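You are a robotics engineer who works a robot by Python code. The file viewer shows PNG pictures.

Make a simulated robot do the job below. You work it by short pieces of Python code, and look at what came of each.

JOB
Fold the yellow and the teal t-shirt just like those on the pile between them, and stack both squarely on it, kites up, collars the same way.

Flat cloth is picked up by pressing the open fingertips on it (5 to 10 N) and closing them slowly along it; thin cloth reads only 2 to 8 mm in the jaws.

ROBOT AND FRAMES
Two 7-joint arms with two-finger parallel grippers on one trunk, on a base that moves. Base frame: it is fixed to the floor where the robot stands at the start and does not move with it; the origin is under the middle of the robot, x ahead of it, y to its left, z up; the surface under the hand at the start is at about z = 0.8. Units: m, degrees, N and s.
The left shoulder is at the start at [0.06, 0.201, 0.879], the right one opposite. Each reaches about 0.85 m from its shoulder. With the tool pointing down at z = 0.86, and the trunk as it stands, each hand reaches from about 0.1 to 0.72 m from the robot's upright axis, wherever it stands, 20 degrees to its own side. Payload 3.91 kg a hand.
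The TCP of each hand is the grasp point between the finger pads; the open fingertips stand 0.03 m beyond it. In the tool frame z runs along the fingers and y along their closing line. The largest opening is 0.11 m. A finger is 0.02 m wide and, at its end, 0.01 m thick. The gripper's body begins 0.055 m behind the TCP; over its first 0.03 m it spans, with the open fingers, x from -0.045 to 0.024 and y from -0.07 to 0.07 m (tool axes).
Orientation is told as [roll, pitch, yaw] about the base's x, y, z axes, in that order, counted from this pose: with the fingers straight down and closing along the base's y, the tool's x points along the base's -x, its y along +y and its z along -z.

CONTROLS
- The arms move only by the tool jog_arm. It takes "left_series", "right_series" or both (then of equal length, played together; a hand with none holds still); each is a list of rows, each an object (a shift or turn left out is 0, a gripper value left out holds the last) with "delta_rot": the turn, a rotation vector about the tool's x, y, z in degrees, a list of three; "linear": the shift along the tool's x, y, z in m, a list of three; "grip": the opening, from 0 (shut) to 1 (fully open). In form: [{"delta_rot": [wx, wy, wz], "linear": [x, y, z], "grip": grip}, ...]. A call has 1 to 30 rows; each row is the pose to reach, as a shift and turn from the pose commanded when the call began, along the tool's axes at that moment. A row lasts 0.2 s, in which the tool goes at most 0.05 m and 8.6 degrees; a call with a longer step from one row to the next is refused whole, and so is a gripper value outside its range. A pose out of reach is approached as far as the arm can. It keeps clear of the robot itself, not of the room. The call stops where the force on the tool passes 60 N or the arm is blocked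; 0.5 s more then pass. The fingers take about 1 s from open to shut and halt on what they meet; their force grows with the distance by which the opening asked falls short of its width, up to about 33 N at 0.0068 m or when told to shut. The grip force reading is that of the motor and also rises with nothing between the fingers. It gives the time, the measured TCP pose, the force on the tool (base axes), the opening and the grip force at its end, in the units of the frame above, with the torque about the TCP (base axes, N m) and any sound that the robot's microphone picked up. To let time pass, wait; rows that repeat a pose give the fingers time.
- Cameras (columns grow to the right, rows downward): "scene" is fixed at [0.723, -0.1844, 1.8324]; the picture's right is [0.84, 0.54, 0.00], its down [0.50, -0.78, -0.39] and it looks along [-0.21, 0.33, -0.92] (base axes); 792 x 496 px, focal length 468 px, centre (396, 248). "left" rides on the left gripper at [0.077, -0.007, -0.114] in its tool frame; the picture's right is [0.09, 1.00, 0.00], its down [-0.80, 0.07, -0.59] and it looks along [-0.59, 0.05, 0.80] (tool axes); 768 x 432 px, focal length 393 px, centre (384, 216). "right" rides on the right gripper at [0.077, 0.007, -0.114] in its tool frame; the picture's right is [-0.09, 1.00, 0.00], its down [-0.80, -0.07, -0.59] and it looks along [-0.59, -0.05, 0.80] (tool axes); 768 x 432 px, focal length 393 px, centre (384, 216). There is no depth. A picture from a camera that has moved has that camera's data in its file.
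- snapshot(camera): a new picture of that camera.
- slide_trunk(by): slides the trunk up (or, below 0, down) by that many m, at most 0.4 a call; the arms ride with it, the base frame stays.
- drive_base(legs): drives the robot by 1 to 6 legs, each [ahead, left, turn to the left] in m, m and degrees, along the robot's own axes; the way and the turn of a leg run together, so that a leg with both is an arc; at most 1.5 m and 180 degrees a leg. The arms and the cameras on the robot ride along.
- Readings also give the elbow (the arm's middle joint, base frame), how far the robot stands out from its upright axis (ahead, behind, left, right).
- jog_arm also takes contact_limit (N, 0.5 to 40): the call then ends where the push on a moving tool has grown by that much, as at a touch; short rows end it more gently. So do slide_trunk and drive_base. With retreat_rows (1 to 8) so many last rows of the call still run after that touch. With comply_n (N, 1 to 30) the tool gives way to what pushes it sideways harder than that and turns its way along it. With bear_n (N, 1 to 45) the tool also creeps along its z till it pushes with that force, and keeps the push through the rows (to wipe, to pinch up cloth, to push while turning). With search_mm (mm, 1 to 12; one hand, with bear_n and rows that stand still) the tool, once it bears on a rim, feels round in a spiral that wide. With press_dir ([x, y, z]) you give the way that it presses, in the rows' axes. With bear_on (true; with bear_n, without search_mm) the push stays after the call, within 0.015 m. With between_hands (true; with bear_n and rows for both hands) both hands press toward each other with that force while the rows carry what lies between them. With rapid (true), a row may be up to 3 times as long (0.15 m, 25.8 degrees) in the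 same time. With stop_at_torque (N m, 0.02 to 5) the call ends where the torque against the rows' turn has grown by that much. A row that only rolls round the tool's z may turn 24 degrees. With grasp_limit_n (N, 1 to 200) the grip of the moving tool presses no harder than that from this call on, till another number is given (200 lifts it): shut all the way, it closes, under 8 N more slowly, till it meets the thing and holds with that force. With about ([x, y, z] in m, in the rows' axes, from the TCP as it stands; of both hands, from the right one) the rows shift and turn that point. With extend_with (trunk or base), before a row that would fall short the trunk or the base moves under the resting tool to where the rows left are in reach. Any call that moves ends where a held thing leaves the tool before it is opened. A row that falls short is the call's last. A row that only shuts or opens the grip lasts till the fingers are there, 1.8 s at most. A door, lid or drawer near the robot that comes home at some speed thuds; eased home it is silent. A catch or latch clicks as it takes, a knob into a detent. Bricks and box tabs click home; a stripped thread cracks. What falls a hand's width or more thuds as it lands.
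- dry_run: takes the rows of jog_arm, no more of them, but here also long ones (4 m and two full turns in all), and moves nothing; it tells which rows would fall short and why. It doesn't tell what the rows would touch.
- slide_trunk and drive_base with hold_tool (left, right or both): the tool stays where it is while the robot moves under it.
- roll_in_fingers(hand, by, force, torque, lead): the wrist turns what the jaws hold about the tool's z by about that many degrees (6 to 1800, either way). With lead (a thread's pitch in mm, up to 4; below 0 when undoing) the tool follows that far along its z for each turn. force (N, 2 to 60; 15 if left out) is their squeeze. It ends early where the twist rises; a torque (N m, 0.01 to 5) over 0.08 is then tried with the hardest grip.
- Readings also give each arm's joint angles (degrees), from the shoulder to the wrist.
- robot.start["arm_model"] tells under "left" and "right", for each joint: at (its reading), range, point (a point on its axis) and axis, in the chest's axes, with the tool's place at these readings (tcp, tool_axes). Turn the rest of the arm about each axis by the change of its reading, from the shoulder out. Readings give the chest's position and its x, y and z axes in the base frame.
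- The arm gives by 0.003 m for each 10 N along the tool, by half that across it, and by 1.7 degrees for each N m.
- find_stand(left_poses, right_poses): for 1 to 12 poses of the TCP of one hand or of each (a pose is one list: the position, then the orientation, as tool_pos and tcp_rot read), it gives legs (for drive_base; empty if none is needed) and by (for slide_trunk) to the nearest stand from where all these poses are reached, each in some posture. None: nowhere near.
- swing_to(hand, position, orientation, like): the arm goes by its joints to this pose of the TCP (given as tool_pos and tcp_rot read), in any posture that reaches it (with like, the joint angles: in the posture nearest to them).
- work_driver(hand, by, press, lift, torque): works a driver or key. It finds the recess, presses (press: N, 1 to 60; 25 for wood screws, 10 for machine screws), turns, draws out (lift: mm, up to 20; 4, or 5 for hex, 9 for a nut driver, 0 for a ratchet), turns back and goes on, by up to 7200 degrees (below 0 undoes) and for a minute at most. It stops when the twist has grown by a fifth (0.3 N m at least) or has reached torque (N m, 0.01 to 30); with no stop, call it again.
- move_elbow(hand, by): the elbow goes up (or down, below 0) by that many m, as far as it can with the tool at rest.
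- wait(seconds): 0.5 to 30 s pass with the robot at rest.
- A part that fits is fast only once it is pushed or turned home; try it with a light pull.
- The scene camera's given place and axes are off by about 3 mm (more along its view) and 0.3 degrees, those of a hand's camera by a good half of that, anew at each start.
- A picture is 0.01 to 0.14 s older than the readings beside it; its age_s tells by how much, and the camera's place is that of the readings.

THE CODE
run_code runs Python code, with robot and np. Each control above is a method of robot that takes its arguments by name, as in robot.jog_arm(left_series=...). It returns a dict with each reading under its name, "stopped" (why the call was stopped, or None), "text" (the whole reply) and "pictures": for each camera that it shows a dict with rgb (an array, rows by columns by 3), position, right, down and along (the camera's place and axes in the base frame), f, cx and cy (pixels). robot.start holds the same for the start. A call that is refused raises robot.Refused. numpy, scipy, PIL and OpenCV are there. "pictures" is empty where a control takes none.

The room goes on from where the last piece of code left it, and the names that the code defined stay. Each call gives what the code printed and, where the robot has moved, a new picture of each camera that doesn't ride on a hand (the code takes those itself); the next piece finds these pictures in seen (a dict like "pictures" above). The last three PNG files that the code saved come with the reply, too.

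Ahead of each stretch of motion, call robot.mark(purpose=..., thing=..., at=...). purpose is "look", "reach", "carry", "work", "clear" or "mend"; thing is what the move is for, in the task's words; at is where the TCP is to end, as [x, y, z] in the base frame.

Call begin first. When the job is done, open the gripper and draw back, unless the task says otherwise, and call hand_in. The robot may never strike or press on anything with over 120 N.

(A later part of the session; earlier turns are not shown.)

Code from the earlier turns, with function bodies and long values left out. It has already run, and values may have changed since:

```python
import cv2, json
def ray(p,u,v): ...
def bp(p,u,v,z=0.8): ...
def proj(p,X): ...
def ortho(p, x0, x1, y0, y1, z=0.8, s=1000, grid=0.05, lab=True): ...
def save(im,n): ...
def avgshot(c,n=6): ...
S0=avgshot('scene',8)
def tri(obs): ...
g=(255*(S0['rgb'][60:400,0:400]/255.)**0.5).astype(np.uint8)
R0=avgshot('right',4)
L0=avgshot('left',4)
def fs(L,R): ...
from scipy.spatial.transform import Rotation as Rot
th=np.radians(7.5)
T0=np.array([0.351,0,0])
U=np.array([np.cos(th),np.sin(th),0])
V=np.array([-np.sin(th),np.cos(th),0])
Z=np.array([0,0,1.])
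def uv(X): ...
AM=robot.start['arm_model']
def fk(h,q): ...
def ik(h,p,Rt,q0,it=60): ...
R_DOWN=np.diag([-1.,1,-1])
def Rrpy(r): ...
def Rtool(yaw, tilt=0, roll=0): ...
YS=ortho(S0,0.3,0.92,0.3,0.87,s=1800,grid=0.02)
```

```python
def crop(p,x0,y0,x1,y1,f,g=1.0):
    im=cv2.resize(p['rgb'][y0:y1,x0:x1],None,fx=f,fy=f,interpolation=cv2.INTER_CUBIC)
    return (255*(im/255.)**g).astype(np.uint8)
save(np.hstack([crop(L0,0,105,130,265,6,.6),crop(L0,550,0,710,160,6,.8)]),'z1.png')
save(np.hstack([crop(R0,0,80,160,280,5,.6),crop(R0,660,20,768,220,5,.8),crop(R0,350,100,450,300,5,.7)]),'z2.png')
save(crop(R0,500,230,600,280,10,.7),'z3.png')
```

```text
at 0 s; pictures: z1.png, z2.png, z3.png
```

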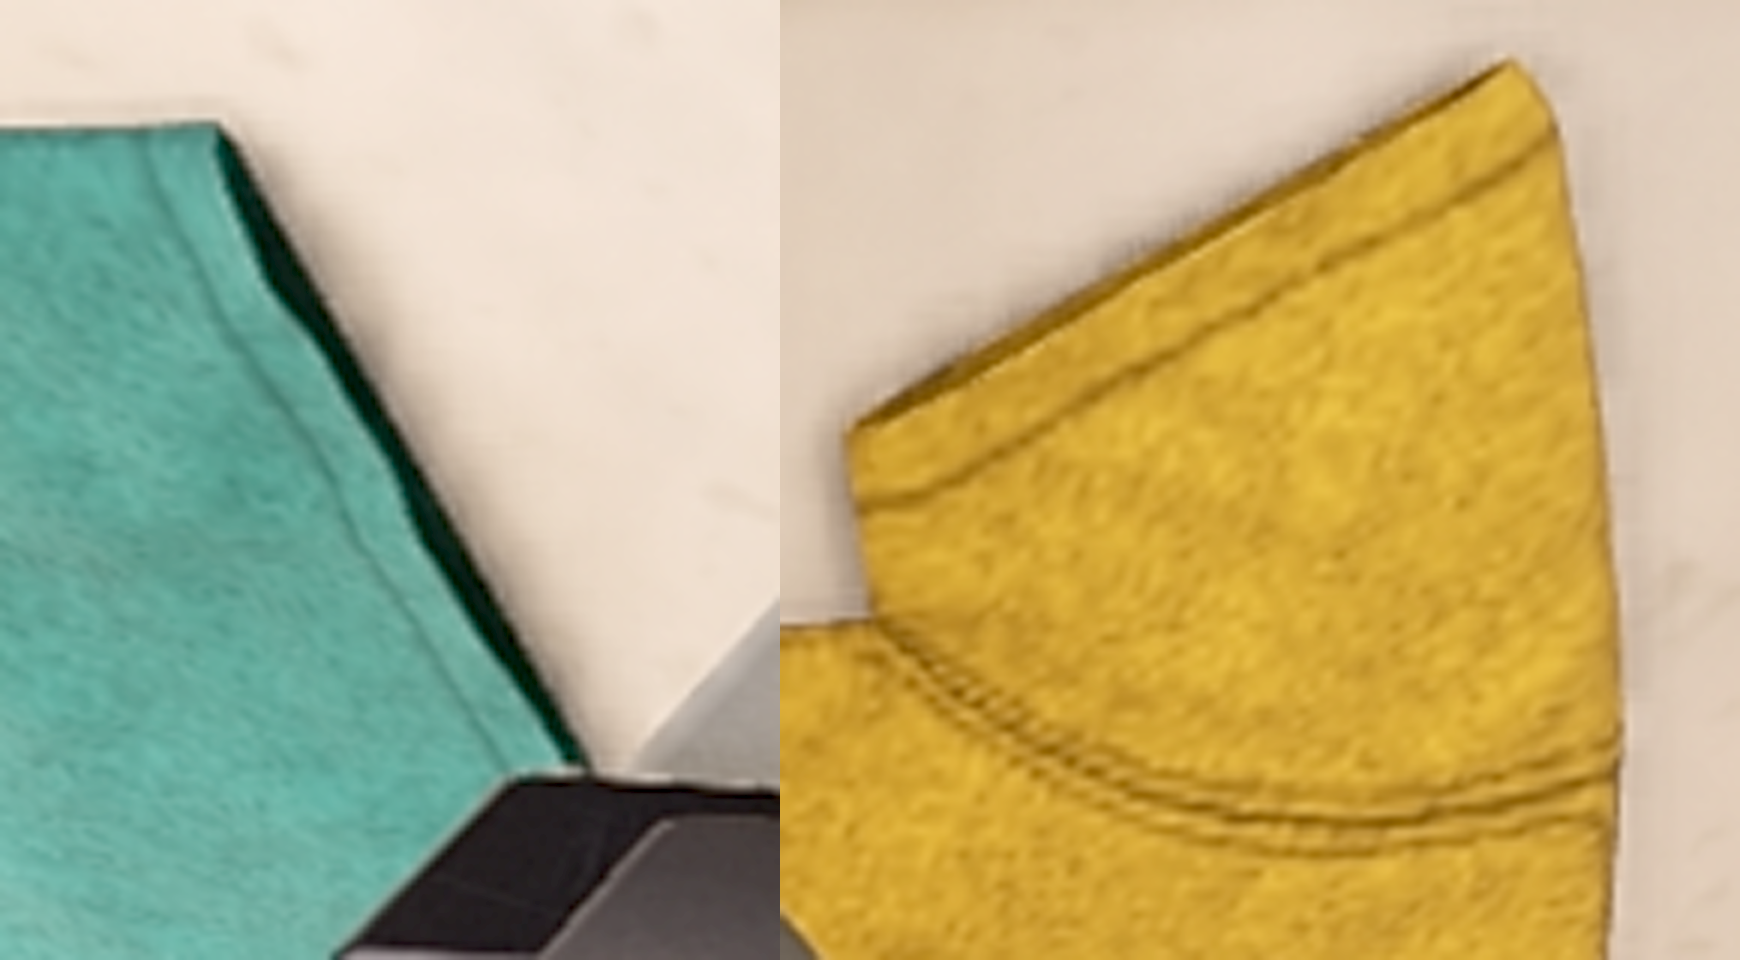

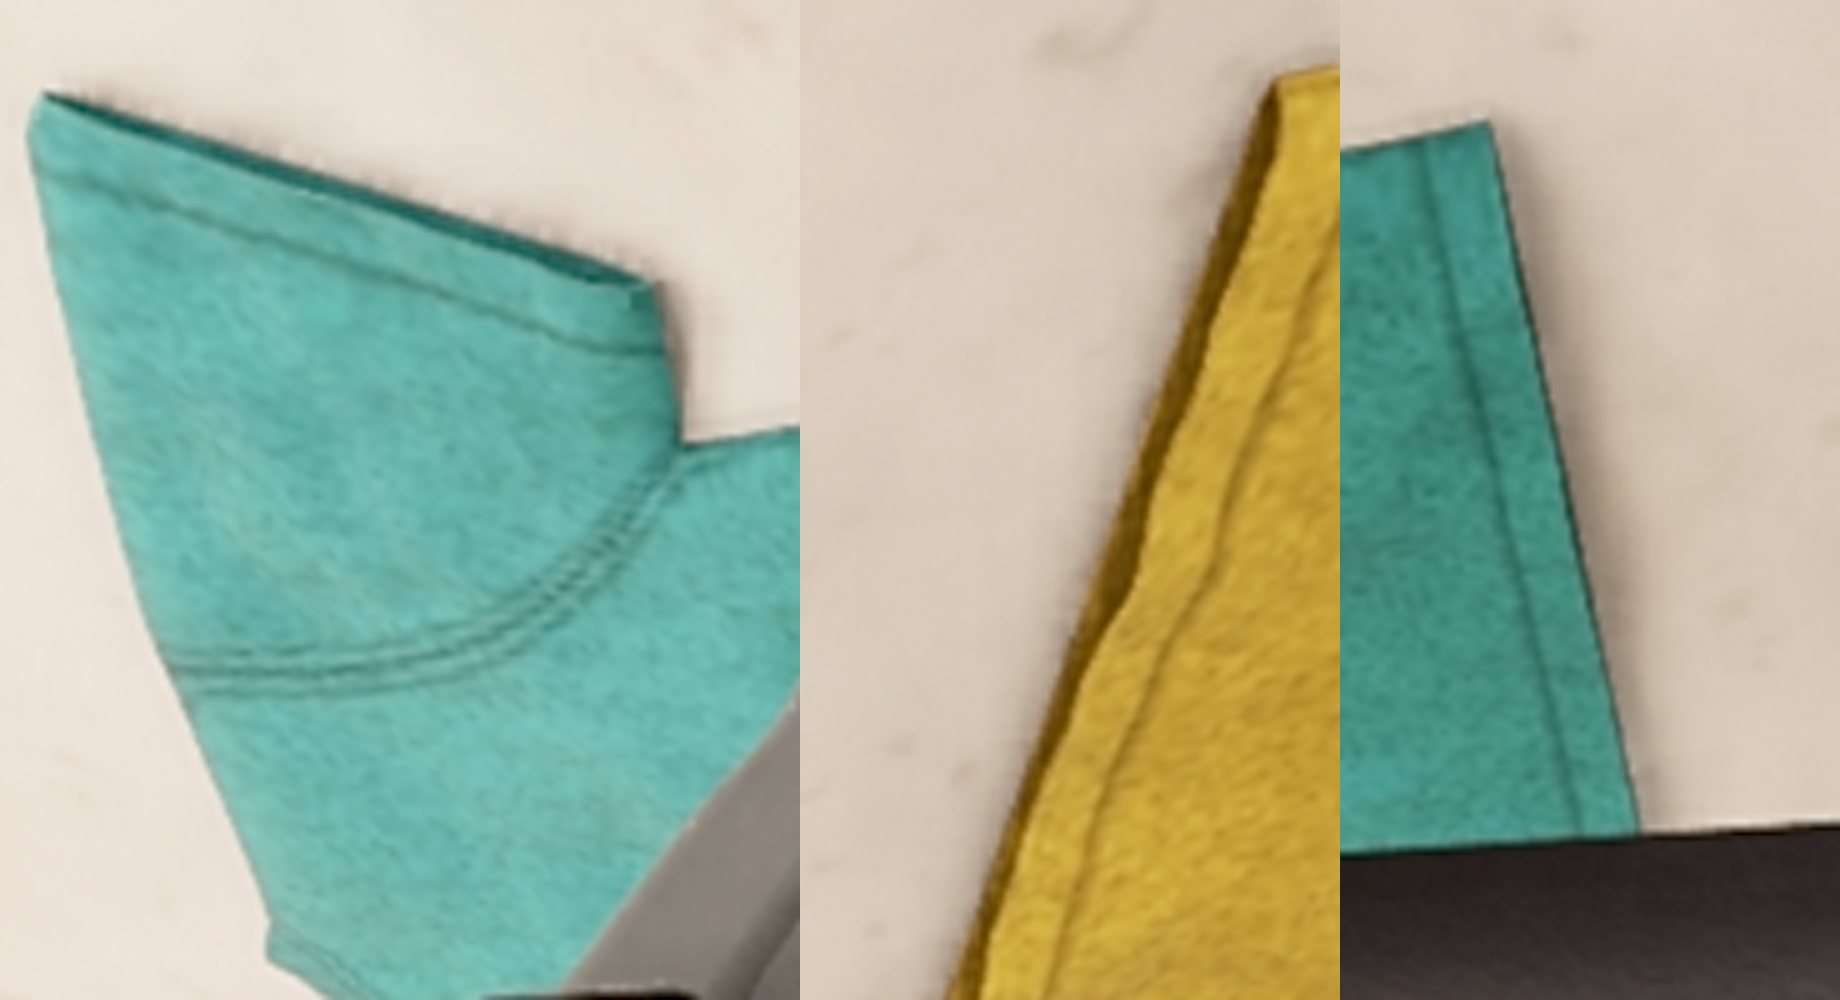

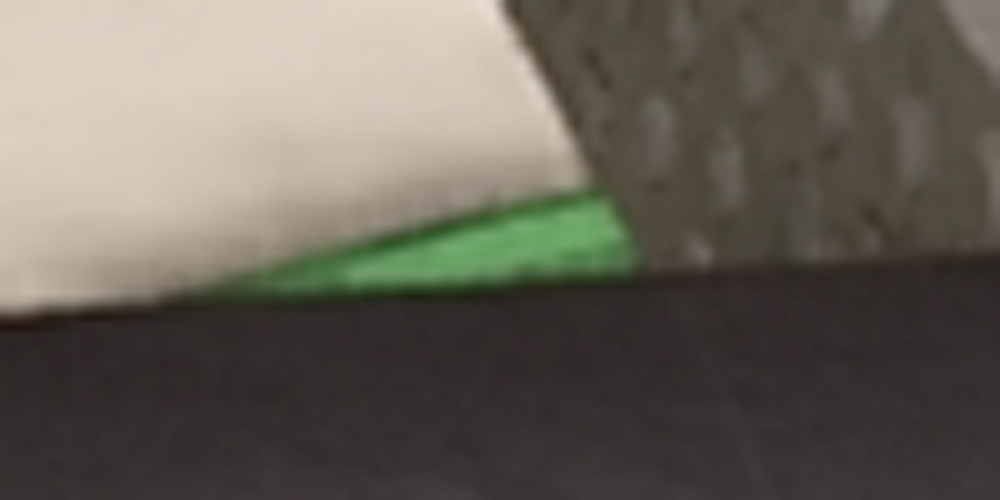

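```python
from scipy.spatial.transform import Slerp
from scipy.interpolate import CubicSpline, PchipInterpolator
ST=dict(robot.start)
def upd(r,show=True):
    for k,v in r.items():
        if k not in('pictures','text'): ST[k]=v
    if show:
        print('t',r.get('clock'),'stopped:',r.get('stopped'))
        for h in('left','right'):
            print(' ',h,ST[h+'_tool_pos'],ST[h+'_tcp_rot'],'F',ST[h+'_force'],'w',ST[h+'_grip_width'],'gf',ST[h+'_grasp_force'],'q',ST[h+'_joint angles'])
        extra=[l for l in r['text'].split('\n') if not any(l.startswith(k) for k in('clock','left_','right_','trunk','robot x','stands','chest'))]
        print('  base',ST['robot x, y, heading'],'chest z',ST['chest position'][2],extra)
    return r
def cur(h): return np.array(ST[h+'_tool_pos'],float),Rrpy(ST[h+'_tcp_rot'])
def tip2tcp(tip,R): return np.asarray(tip,float)-0.03*R[:,2]
def rows(h,poses,grips=None):
    p0,R0_=cur(h); out=[]
    for i,(p,R) in enumerate(poses):
        d=dict(linear=(R0_.T@(p-p0)).round(5).tolist(),delta_rot=Rot.from_matrix(R0_.T@R).as_rotvec(degrees=True).round(3).tolist())
        if grips is not None and grips[i] is not None: d['grip']=float(np.clip(grips[i]/0.11,0,1))
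        out.append(d)
    return out
def steps(h,poses):
    ps=[cur(h)]+list(poses)
    return max(np.linalg.norm(a[0]-b[0]) for a,b in zip(ps,ps[1:])),max(np.degrees(Rot.from_matrix(a[1].T@b[1]).magnitude()) for a,b in zip(ps,ps[1:]))
def ease(t,k=0.6): return (1-k)*t+k*(0.5-0.5*np.cos(np.pi*t))
def bez(ctrl,t):
    c=[np.asarray(x,float) for x in ctrl]
    while len(c)>1: c=[(1-t)*a+t*b for a,b in zip(c,c[1:])]
    return c[0]
def path(h,ctrl,R1,n,rend=0.9,rstart=0.0):
    p0,R0_=cur(h); sl=Slerp([0,1],Rot.from_matrix([R0_,R1])); c=[p0]+list(ctrl)
    tt=np.linspace(0,1,200); pp=np.array([bez(c,t) for t in tt]); s=np.r_[0,np.cumsum(np.linalg.norm(np.diff(pp,axis=0),axis=1))]+tt*1e-6
    out=[]
    for i in range(1,n+1):
        e=ease(i/n); t=np.interp(e*s[-1],s,tt)
        out.append((bez(c,t),sl(ease(np.clip((i/n-rstart)/(rend-rstart),0,1),0.3)).as_matrix()))
    return out
def go(P,G=None,dry=False,**kw):
    a={h+'_series':rows(h,P[h],None if G is None else G.get(h)) for h in P}
    if dry:
        print({h:np.round(steps(h,P[h]),3).tolist() for h in P}); r=robot.dry_run(**a); print(r['text']); return r
    return upd(robot.jog_arm(**a,**kw))
def leg_to(u,v,hd):
    x,y,h0=ST['robot x, y, heading']; tgt=T0+u*U+v*V; d=tgt[:2]-[x,y]; dth=hd-h0
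    a=np.radians(h0+dth/2); k=1/np.sinc(np.radians(dth)/2/np.pi)
    return [float(k*(d[0]*np.cos(a)+d[1]*np.sin(a))),float(k*(-d[0]*np.sin(a)+d[1]*np.cos(a))),float(dth)]
class Shirt:
    def __init__(s,O,hd,sg):  # hd: heading of lateral axis a (pointing far); sg=+1 collar to the left
        s.O=np.array([O[0],O[1],0.8]); s.hd=hd; s.sg=sg; t=np.radians(hd)
        s.a=np.array([np.cos(t),np.sin(t),0]); s.b=sg*np.array([-np.sin(t),np.cos(t),0])
    def P(s,a,b,z=0): return s.O+a*s.a+b*s.b+z*Z
    def ab(s,X): X=np.asarray(X)-s.O; return np.round([X@s.a,X@s.b],3)
YE=Shirt((0.635,0.357),5.8,1)
def side_arc(S,side,a0,b0,b1,yaw0,t0,t1,n,fl=0.087,z0=0.004,z1=0.02,k=0.78,yaw1=None):
    # side -1 near, +1 far ; fingertip path over the fold line
    af=side*fl; r=abs(a0-af); out=[]
    if yaw1 is None: yaw1=-yaw0
    for i in range(1,n+1):
        e=ease(i/n,0.5); ph=np.pi*e
        R=Rtool(S.hd+yaw0+(yaw1-yaw0)*e,t0+(t1-t0)*e)
        tip=S.P(af+side*r*np.cos(ph),b0+(b1-b0)*e,z0+(z1-z0)*e+k*r*np.sin(ph))
        out.append((tip2tcp(tip,R),R))
    return out
def check(h,poses,u,v,hd,cz,q0=None,every=3):
    C=T0+u*U+v*V+cz*Z; Rc=Rot.from_euler('z',hd,degrees=True).as_matrix(); q=np.array(q0 if q0 is not None else [0,30,0,60,0,80,0],float)
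    for i,(p,R) in enumerate(poses):
        q,e=ik(h,Rc.T@(p-C),Rc.T@R,q)
        if i%every==0 or i==len(poses)-1: print(h,i,q.round(0),'err %.3f'%e,'tcp',(Rc.T@(p-C)).round(2))
    return q
check('left',side_arc(YE,-1,-0.22,0.305,0.305,31,15,-25,12),-0.22,0.47,6,1.118)
check('right',side_arc(YE,-1,-0.153,0.047,0.04,0,20,-30,12),-0.22,0.47,6,1.118)
check('left',side_arc(YE,1,0.22,0.305,0.305,-31,-15,22,12),-0.08,0.47,6,1.118)
check('right',side_arc(YE,1,0.153,0.047,0.04,0,-20,30,12),-0.08,0.47,6,1.118)
```

```text
left 0 [-45.  59. -40. 136. -30. -11.  78.] err 0.000 tcp [ 0.33  0.16 -0.27]
left 3 [-13.  34.  -7. 122. -38.  28.  54.] err 0.000 tcp [ 0.38  0.17 -0.2 ]
left 6 [ -0.  50.   8.  82. -29.  64.  17.] err 0.000 tcp [ 0.51  0.17 -0.18]
left 9 [ -2.  77.   8.  40. -33.  88.  -7.] err 0.000 tcp [ 0.6   0.16 -0.23]
left 11 [ -3.  89.   7.  23. -36.  96. -17.] err 0.000 tcp [ 0.61  0.16 -0.27]
right 0 [-46.  62. -33. 124. -23.  -9.  50.] err 0.000 tcp [ 0.39 -0.09 -0.28]
right 3 [-26.  50. -14. 112. -28.  22.  42.] err 0.000 tcp [ 0.42 -0.09 -0.24]
right 6 [-12.  57.  -2.  84. -19.  55.  27.] err 0.000 tcp [ 0.49 -0.1  -0.23]
right 9 [ -7.  74.   0.  55. -15.  80.  19.] err 0.000 tcp [ 0.54 -0.1  -0.25]
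right 11 [ -6.  82.   0.  42. -14.  89.  16.] err 0.000 tcp [ 0.55 -0.1  -0.27]
left 0 [ -5.  83.  -5.  31. -20.  81. -17.] err 0.000 tcp [ 0.64  0.16 -0.27]
left 3 [ -8.  59.  -7.  67. -17.  61.   1.] err 0.000 tcp [ 0.58  0.16 -0.2 ]
left 6 [-22.  38. -18. 111. -21.  30.  31.] err 0.000 tcp [ 0.45  0.16 -0.18]
left 9 [-48.  53. -42. 132. -21.  -4.  63.] err 0.000 tcp [ 0.37  0.16 -0.23]
left 11 [-53.  67. -43. 133. -11. -13.  71.] err 0.000 tcp [ 0.36  0.16 -0.27]
right 0 [-10.  78.  -6.  49. -11.  74.  15.] err 0.000 tcp [ 0.57 -0.1  -0.28]
right 3 [-15.  62.  -9.  75. -14.  53.  21.] err 0.000 tcp [ 0.54 -0.1  -0.24]
right 6 [-27.  50. -19. 106. -21.  22.  34.] err 0.000 tcp [ 0.47 -0.1  -0.23]
right 9 [-48.  61. -38. 124. -20. -12.  47.] err 0.000 tcp [ 0.43 -0.1  -0.25]
right 11 [-53.  70. -42. 127. -13. -25.  48.] err 0.000 tcp [ 0.42 -0.1  -0.27]
at 0 s; pictures: none, as the robot has not moved
```

```python
robot.mark(purpose='reach',thing='yellow t-shirt, near side',at=[0.375,0.66,0.85])
upd(robot.slide_trunk(by=0.22))
R1=avgshot('right',4)
lg=leg_to(-0.225,0.47,6.0); print(lg)
upd(robot.drive_base(legs=[lg]))
R2=avgshot('right',4); L2=avgshot('left',4)
save(np.vstack([R1['rgb'],R2['rgb'],L2['rgb']]),'h.png')
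```

```text
t 3.1 stopped: None
  left [0.3827, 0.3962, 1.3265] [-0.1, 0.1, 0.0] F [-0.1, -0.2, -0.2] w 0.11 gf 0.0 q [3.1, 7.3, -3.5, 56.2, -21.1, 112.7, -15.4]
  right [0.4456, 0.0223, 1.2725] [0.0, 0.1, -0.1] F [0.0, 0.1, -0.2] w 0.11 gf 0.2 q [-43.9, 36.4, -5.1, 52.1, -12.7, 104.3, 37.8]
  base [-0.0013, -0.0013, -0.1] chest z 1.098 []
[0.09036715981632812, 0.43404206154011227, 6.1]
t 5.8 stopped: None
  left [0.3927, 0.8623, 1.3287] [0.0, 0.0, 7.0] F [-0.2, -0.1, 0.0] w 0.11 gf 0.1 q [2.8, 7.4, -3.4, 55.9, -21.3, 113.0, -15.2]
  right [0.5008, 0.4989, 1.2736] [0.1, 0.1, 6.9] F [0.2, 0.0, -0.3] w 0.11 gf 0.0 q [-43.9, 36.2, -5.1, 52.1, -12.7, 104.4, 37.7]
  base [0.063, 0.4243, 7.2] chest z 1.098 []
at 6 s; pictures: scene, h.png
```

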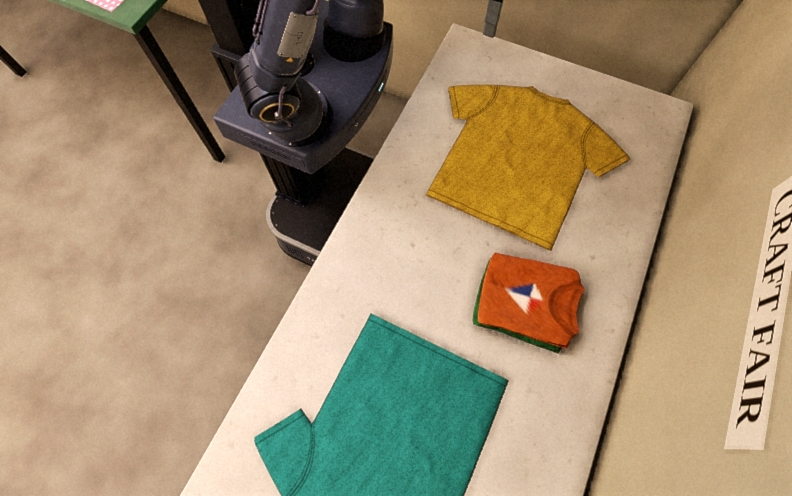

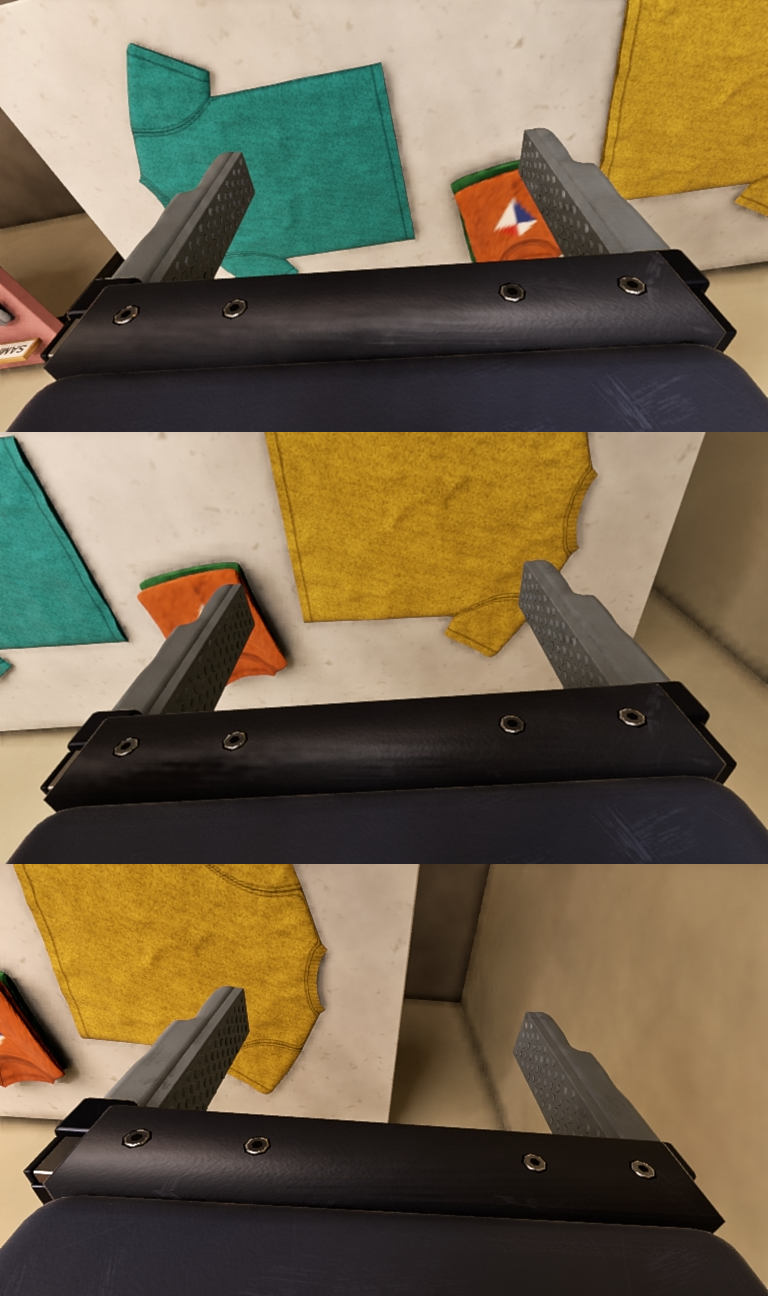

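```python
S1=avgshot('scene',6)
save(np.hstack([crop(R1,440,140,580,280,6,.7),crop(R2,130,115,300,255,6,.7)]),'z1.png')
save(np.hstack([crop(L2,0,90,100,240,7,.6),crop(S1,200,0,410,210,5,.55)]),'z2.png')
save(np.hstack([ortho(p,0.65,0.98,0.08,0.40,z=0.835,s=1800,grid=0.02) for p in (S1,R1,R2)]),'z3.png')
```

```text
at 6 s; pictures: z1.png, z2.png, z3.png
```

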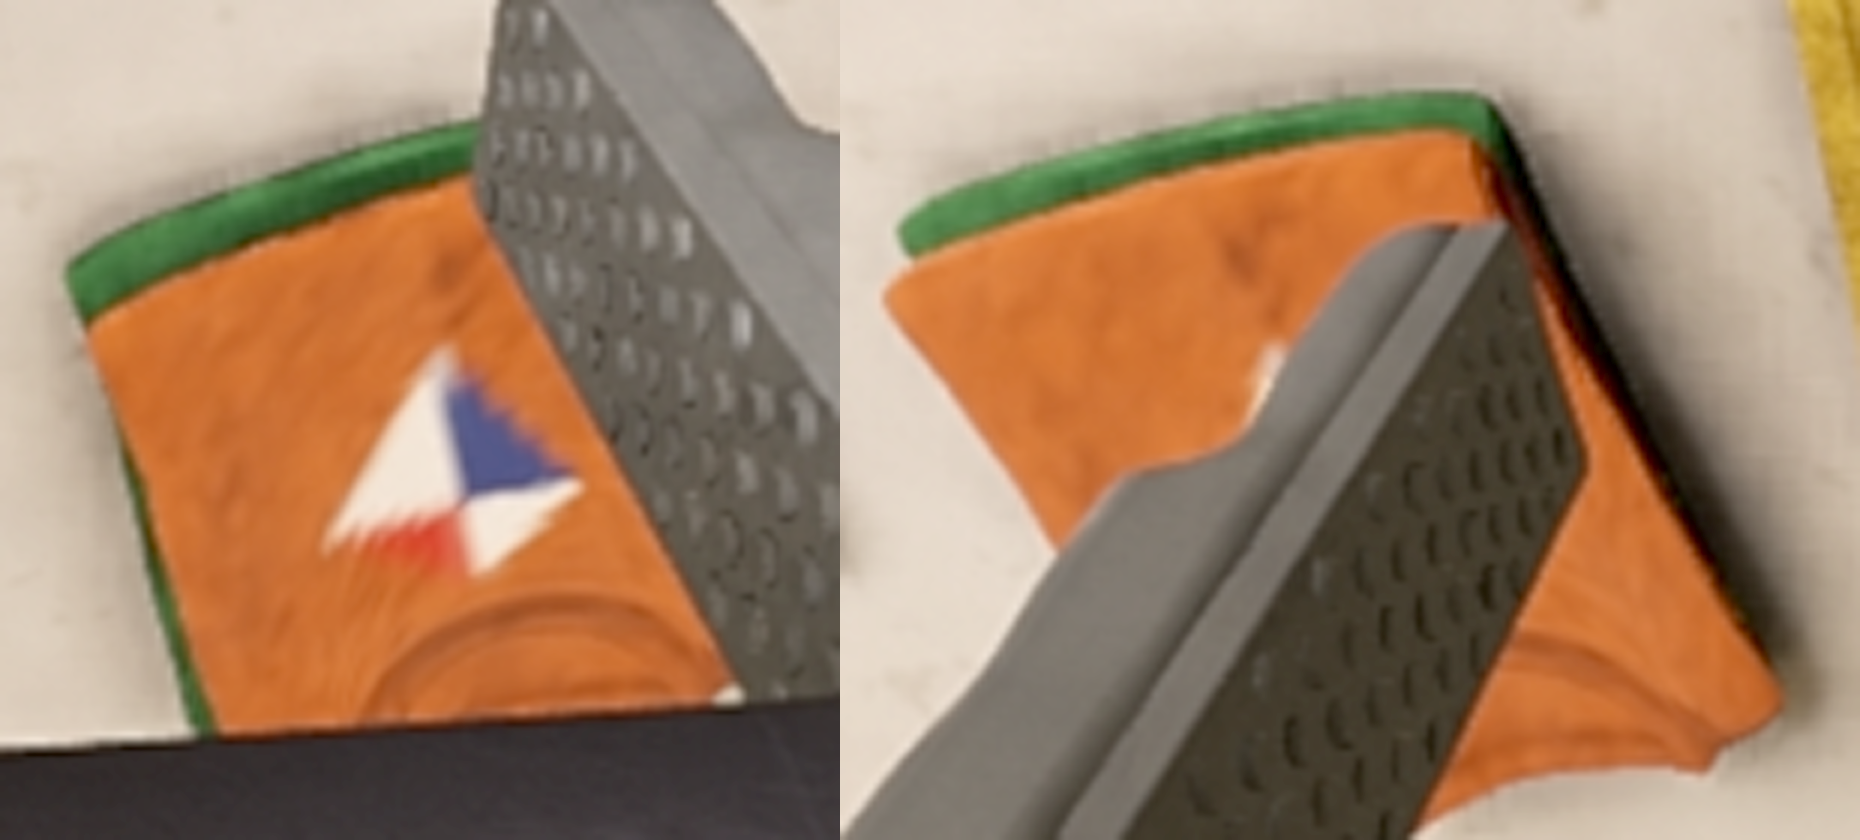

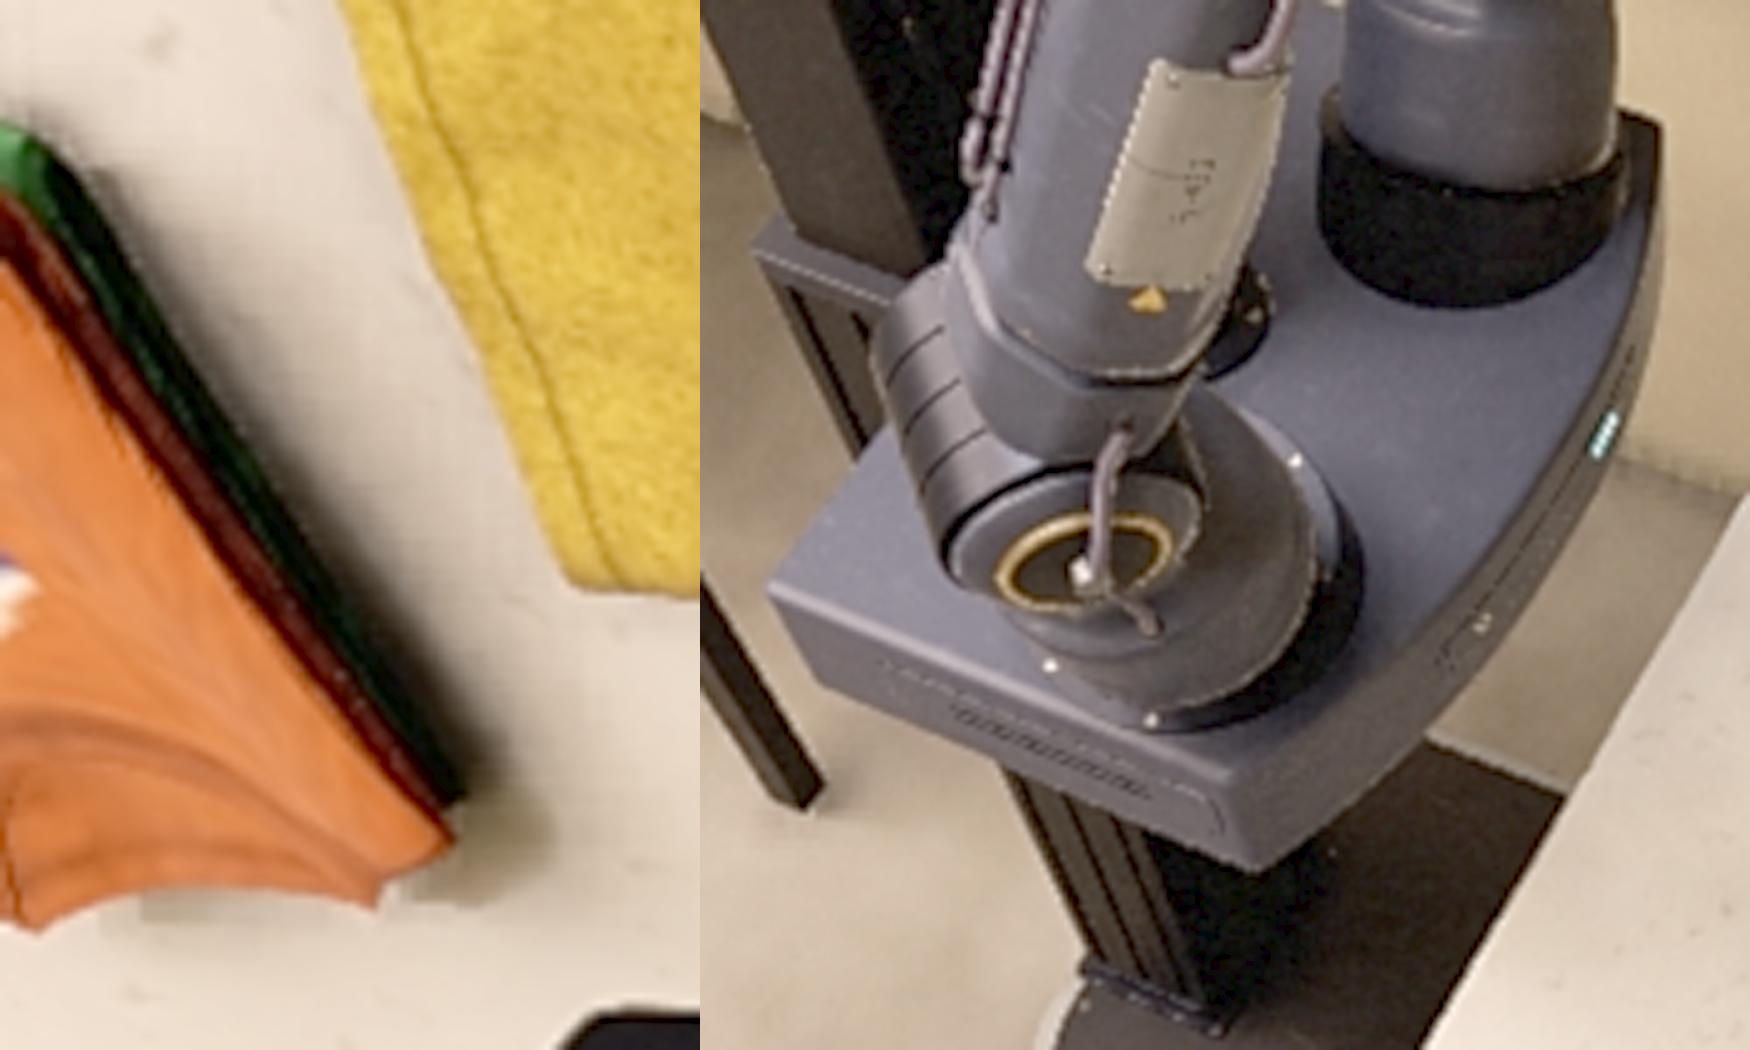

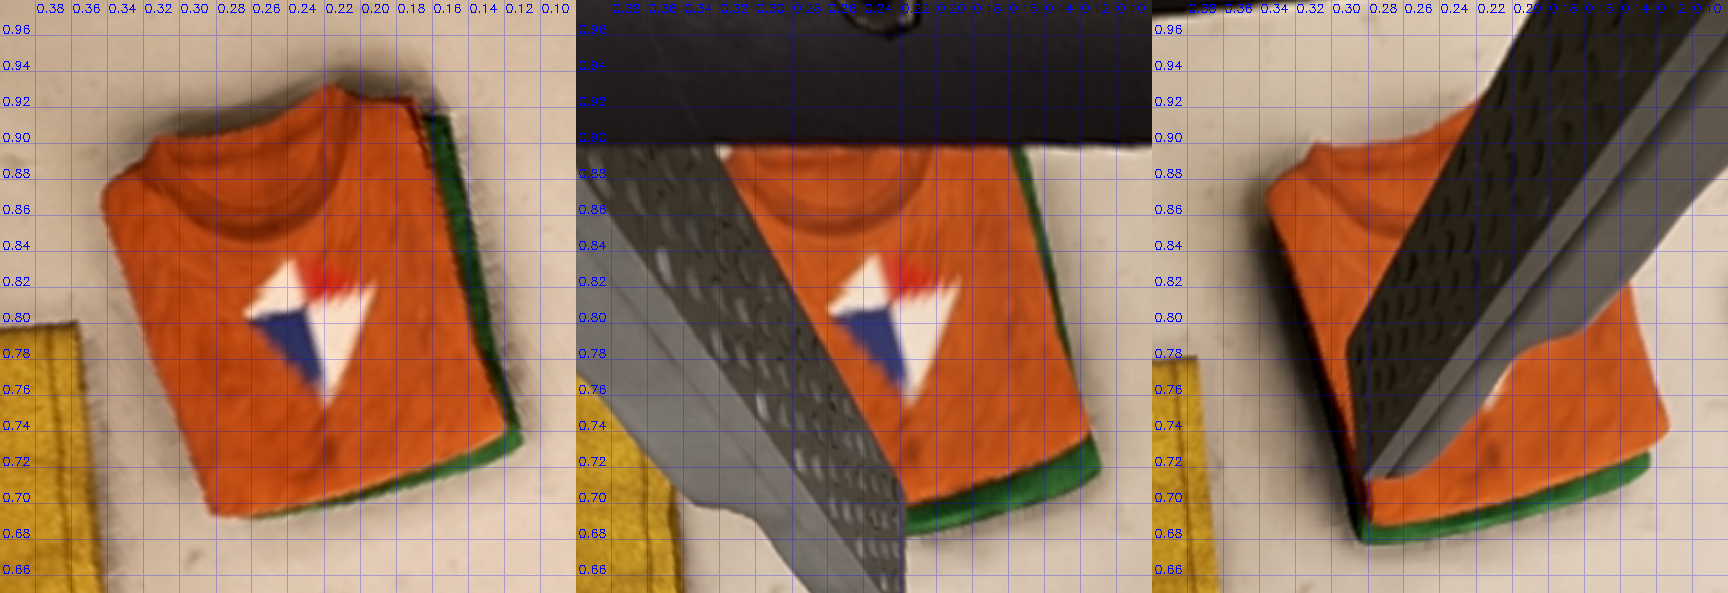

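```python
def inrobot(p,x,y,hd,dz):
    Rc=Rot.from_euler('z',hd,degrees=True).as_matrix(); q=dict(p)
    q['position']=Rc.T@(p['position']-np.array([x,y,dz]))
    for k in('right','down','along'): q[k]=Rc.T@p[k]
    return q
A0=inrobot(S0,-.0013,-.0013,-.1,0.878);A1=inrobot(S1,.063,.4243,7.2,1.098)
print('top corner',tri([(A0,187.5,318.3),(A1,306.4,155)]))
print('bot corner',tri([(A0,197.5,324.5),(A1,311,174)]))
print('led',tri([(A0,277.3,245),(A1,381,87)]))
def side_grasps(S,side,w=0.045):
    # returns dict: role -> (a,b centre before closing, a,b after closing, yaw offset)
    c=np.array([-side*0.521,-0.853]); n=np.array([-side*0.853,0.521]); up=np.array([side*0.256,0.341])
    s0=up+c*(0.015+w/2)+n*0.013; s1=s0+c*0.012
    h0=np.array([side*0.152,0.015+w/2]); h1=h0+[0,0.008]
    return dict(sleeve=(s0,s1,-side*S.sg*31.4),hem=(h0,h1,0.0))
GS=side_grasps(YE,-1); print(GS)
role=dict(left='sleeve',right='hem'); tilt0=15
P={};G={}
for h in role:
    s0,s1,yw=GS[role[h]]; R=Rtool(YE.hd+yw,tilt0)
    p=tip2tcp(YE.P(*s0,0.022),R); print(h,p)
    P[h]=path(h,[p+[0,0,0.16],p],R,16,rend=0.85); G[h]=list(np.interp(np.arange(1,17),[0,8],[0.11,0.045]))
r=go(P,G,dry=True)
```

```text
top corner (array([ 0.12932754, -0.21857995, -0.18016002]), [array([-1.4, -1. ]), array([1.5, 1.2])])
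bot corner (array([ 0.12360186, -0.21943606, -0.26197261]), [array([-0.4, -0.3]), array([0.5, 0.4])])
led (array([ 0.17818397,  0.06542286, -0.21784871]), [array([-0.5, -0.4]), array([0.5, 0.5])])
{'sleeve': (array([-0.2253735,  0.3157855]), array([-0.2191215,  0.3055495]), 31.4), 'hem': (array([-0.152 ,  0.0375]), array([-0.152 ,  0.0455]), 0.0)}
left [0.37268343 0.64369904 0.85097777]
right [0.4722637  0.37816281 0.85097777]
{'left': [0.044, 2.892], 'right': [0.037, 1.302]}
every row is in reach
at 6 s; pictures: scene
```

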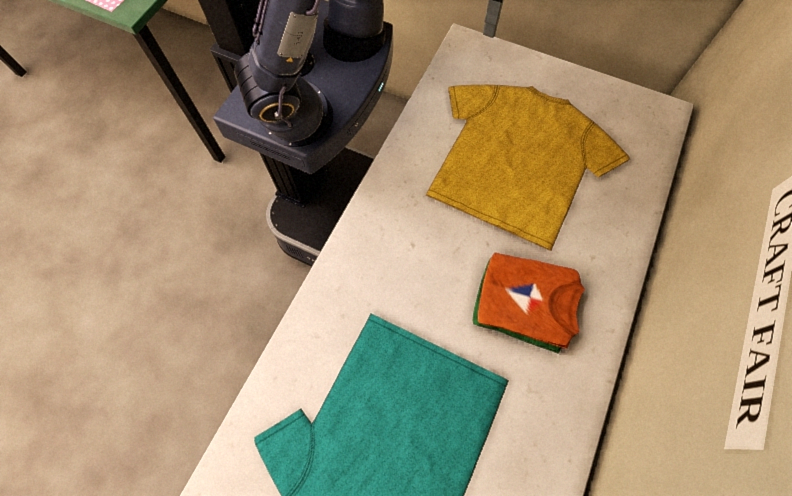

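```python
def side_grasps(S,side,w=0.045,ins=0.016):
    c=np.array([-side*0.521,-0.853]); n=np.array([-side*0.853,0.521]); up=np.array([side*0.256,0.341])
    s0=up+c*(0.015+w/2)+n*ins; s1=s0+c*0.012
    h0=np.array([side*(0.165-ins),0.015+w/2]); h1=h0+[0,0.008]
    return dict(sleeve=(s0,s1,-side*S.sg*31.4),hem=(h0,h1,0.0))
GS=side_grasps(YE,-1)
P={};G={}
for h in role:
    s0,s1,yw=GS[role[h]]; R=Rtool(YE.hd+yw,tilt0)
    p=tip2tcp(YE.P(*s0,0.022),R)
    P[h]=path(h,[p+[0,0,0.16],p],R,16,rend=0.85); G[h]=list(np.interp(np.arange(1,17),[0,8],[0.11,0.045]))
robot.mark(purpose='reach',thing='yellow t-shirt, near cuff and hem corner',at=P['left'][-1][0].tolist())
r=go(P,G)
def hands(n='h.png',k=2):
    global LP,RP
    LP=avgshot('left',k);RP=avgshot('right',k); save(np.hstack([RP['rgb'],LP['rgb']]),n)
hands()
save(np.hstack([ortho(LP,0.31,0.47,0.56,0.72,z=0.803,s=4000,grid=0.02),ortho(RP,0.41,0.57,0.30,0.46,z=0.803,s=4000,grid=0.02)]),'o.png')
```

```text
t 10.1 stopped: None
  left [0.3745, 0.6462, 0.8514] [-0.1, -14.9, 37.2] F [-0.1, -0.2, 0.1] w 0.0452 gf 0.0 q [-12.8, 42.3, -6.6, 136.9, -109.4, 25.8, 145.3]
  right [0.4749, 0.3784, 0.8515] [-0.1, -14.7, 6.0] F [0.1, 0.1, 0.0] w 0.0451 gf 0.1 q [-40.9, 52.9, -29.0, 122.6, -37.3, 2.5, 59.2]
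  base [0.063, 0.4244, 7.2] chest z 1.098 ["left joints allow a turn about the tool's z of: [360.0, -30.0]", "right joints allow a turn about the tool's z of: [230.0, -270.0]"]
at 10 s; pictures: scene, h.png, o.png
```

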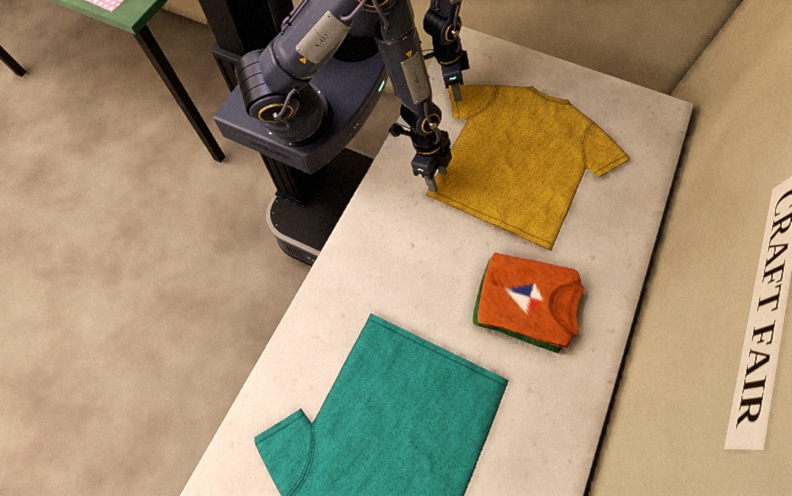

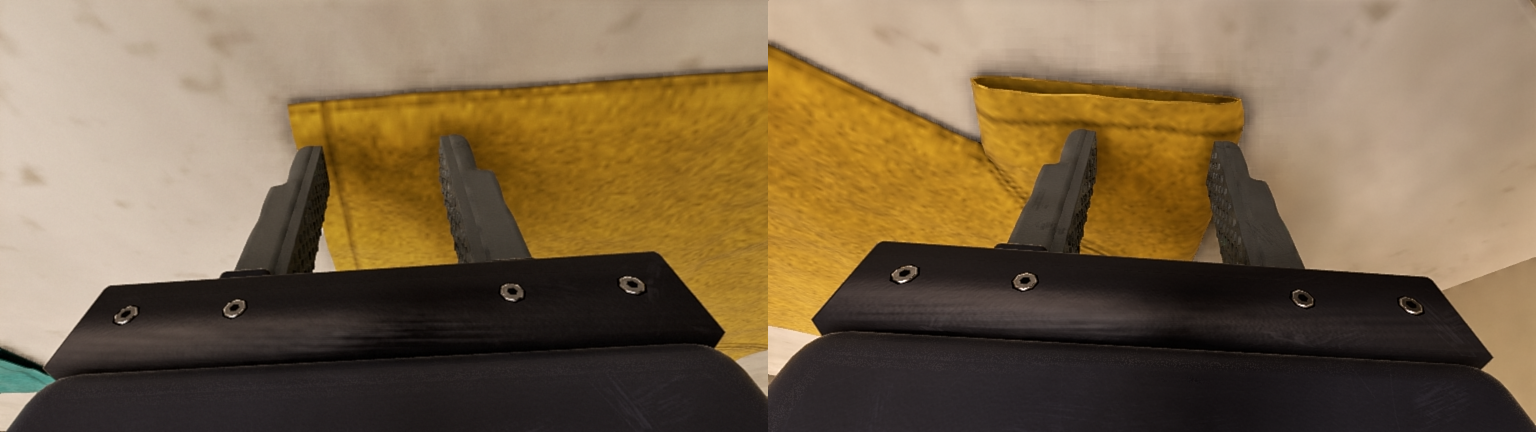

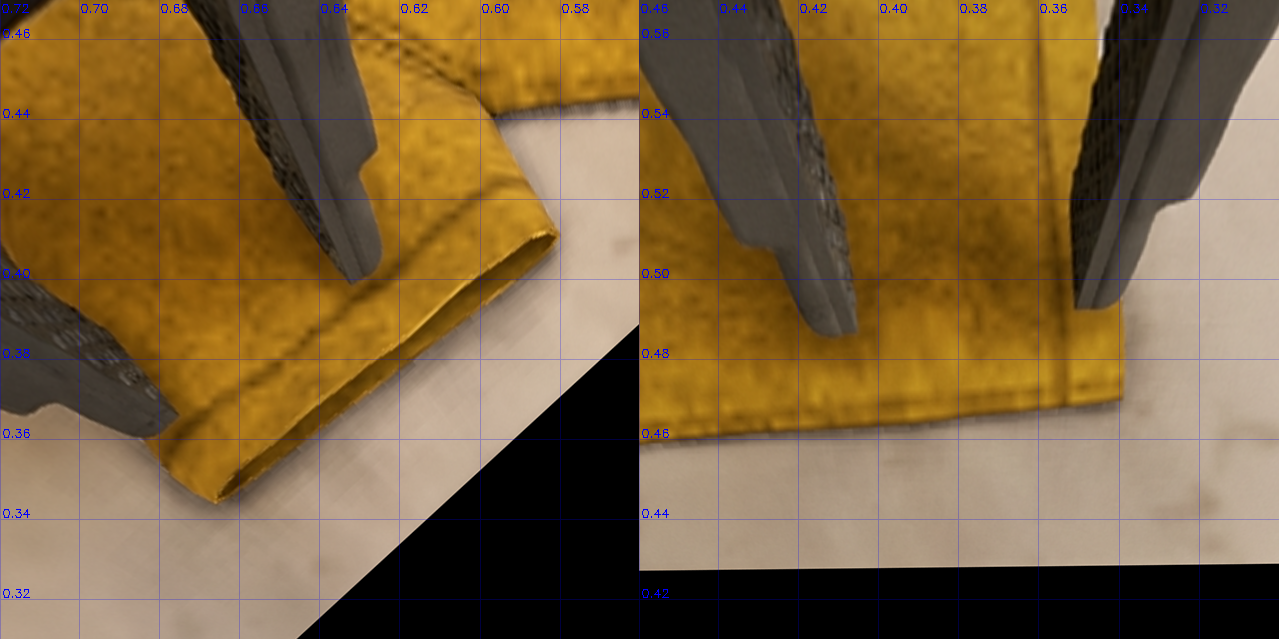

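```python
def pdir(h): return (cur(h)[1].T@[0,0,-1.]).round(4).tolist()
robot.mark(purpose='reach',thing='yellow t-shirt, near cuff and hem corner',at=[0.3745,0.646,0.833])
P={h:[(cur(h)[0]+np.array([0,0,-0.008*min(1,(i+1)/2)]),cur(h)[1]) for i in range(7)] for h in role}
r=go(P,bear_n=7,press_dir=pdir('left'))
print(r['text'])
hands()
```

```text
t 11.9 stopped: None
  left [0.3739, 0.6455, 0.8336] [-0.1, -15.0, 37.2] F [0.3, 1.3, 7.4] w 0.0452 gf 0.0 q [-9.4, 46.5, -4.3, 136.2, -116.5, 28.5, 151.6]
  right [0.4751, 0.3789, 0.8333] [-0.1, -14.8, 6.0] F [0.5, 0.1, 7.2] w 0.0451 gf 0.0 q [-41.2, 57.3, -30.3, 121.8, -36.4, -1.1, 59.7]
  base [0.063, 0.4244, 7.2] chest z 1.0982 ["left joints allow a turn about the tool's z of: [360.0, -30.0]", "right joints allow a turn about the tool's z of: [240.0, -290.0]"]
clock: 11.9
left_tool_pos: [0.3739, 0.6455, 0.8336]
left_tcp_rot: [-0.1, -15.0, 37.2]
left_force: [0.3, 1.3, 7.4]
left_mean force: [0.06, 0.25, 2.93]
left_wrist_torque: [0.02, 0.04, -0.01]
left_grip_width: 0.0452
left_grasp_force: 0.0
left_joint angles: [-9.4, 46.5, -4.3, 136.2, -116.5, 28.5, 151.6]
left_elbow: [0.331, 0.703, 1.331]
right_tool_pos: [0.4751, 0.3789, 0.8333]
right_tcp_rot: [-0.1, -14.8, 6.0]
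right_force: [0.5, 0.1, 7.2]
right_mean force: [0.48, 0.19, 3.24]
right_wrist_torque: [-0.04, 0.03, -0.01]
right_grip_width: 0.0451
right_grasp_force: 0.0
right_joint angles: [-41.2, 57.3, -30.3, 121.8, -36.4, -1.1, 59.7]
right_elbow: [0.344, 0.371, 1.334]
left joints allow a turn about the tool's z of: [360.0, -30.0]
right joints allow a turn about the tool's z of: [240.0, -290.0]
trunk travel left (down, up): [-0.542, 0.048]
robot x, y, heading: [0.063, 0.4244, 7.2]
stands out: [0.43, 0.29, 0.31, 0.3]
chest position: [0.0628, 0.4254, 1.0982]
chest axes: [[0.9925, 0.1222, -0.0012], [-0.1222, 0.9925, -0.0004], [0.0012, 0.0006, 1.0]]
at 12 s; pictures: scene, h.png
```

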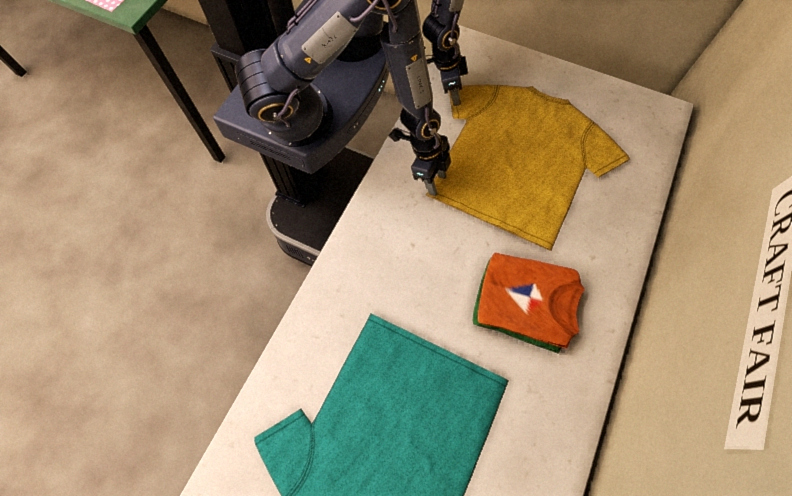

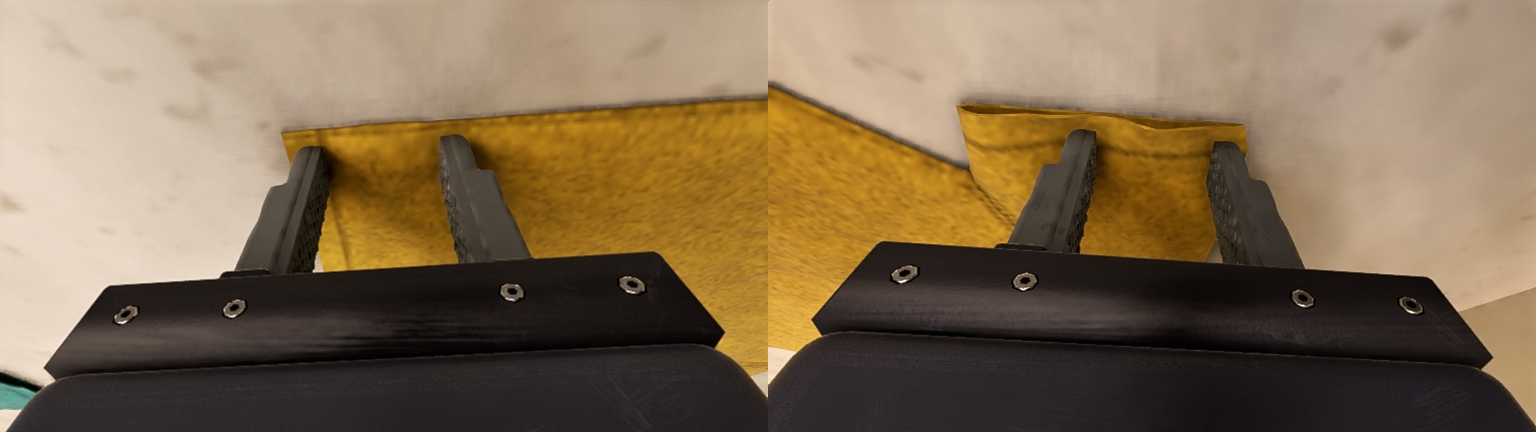

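```python
def close_pinch(shift,w0=0.045,n=8,F=7,hold=2):
    P={};G={}
    for h in shift:
        p,R=cur(h)
        P[h]=[(p+np.asarray(shift[h])*min(1,(i+1)/n),R) for i in range(n+hold)]
        w=w0[h] if isinstance(w0,dict) else w0
        G[h]=[max(0,w*(1-(i+1)/n)) for i in range(n+hold)]
    return go(P,G,bear_n=F,press_dir=pdir(list(shift)[0]))
sh={h:YE.P(*GS[role[h]][1])-YE.P(*GS[role[h]][0]) for h in role}
r=close_pinch(sh)
hands()
```

```text
t 14.0 stopped: None
  left [0.381, 0.6361, 0.8338] [-0.2, -15.0, 37.2] F [-0.5, 0.0, 4.3] w 0.0037 gf 32.8 q [-11.2, 47.1, -4.0, 134.8, -113.1, 28.2, 150.0]
  right [0.474, 0.3865, 0.8333] [0.0, -14.8, 5.9] F [-0.3, -0.8, 9.3] w 0.0034 gf 32.8 q [-42.0, 57.6, -29.7, 121.3, -35.5, -0.3, 60.2]
  base [0.063, 0.4244, 7.2] chest z 1.0981 ["left joints allow a turn about the tool's z of: [360.0, -30.0]", "right joints allow a turn about the tool's z of: [240.0, -290.0]"]
at 14 s; pictures: scene, h.png
```

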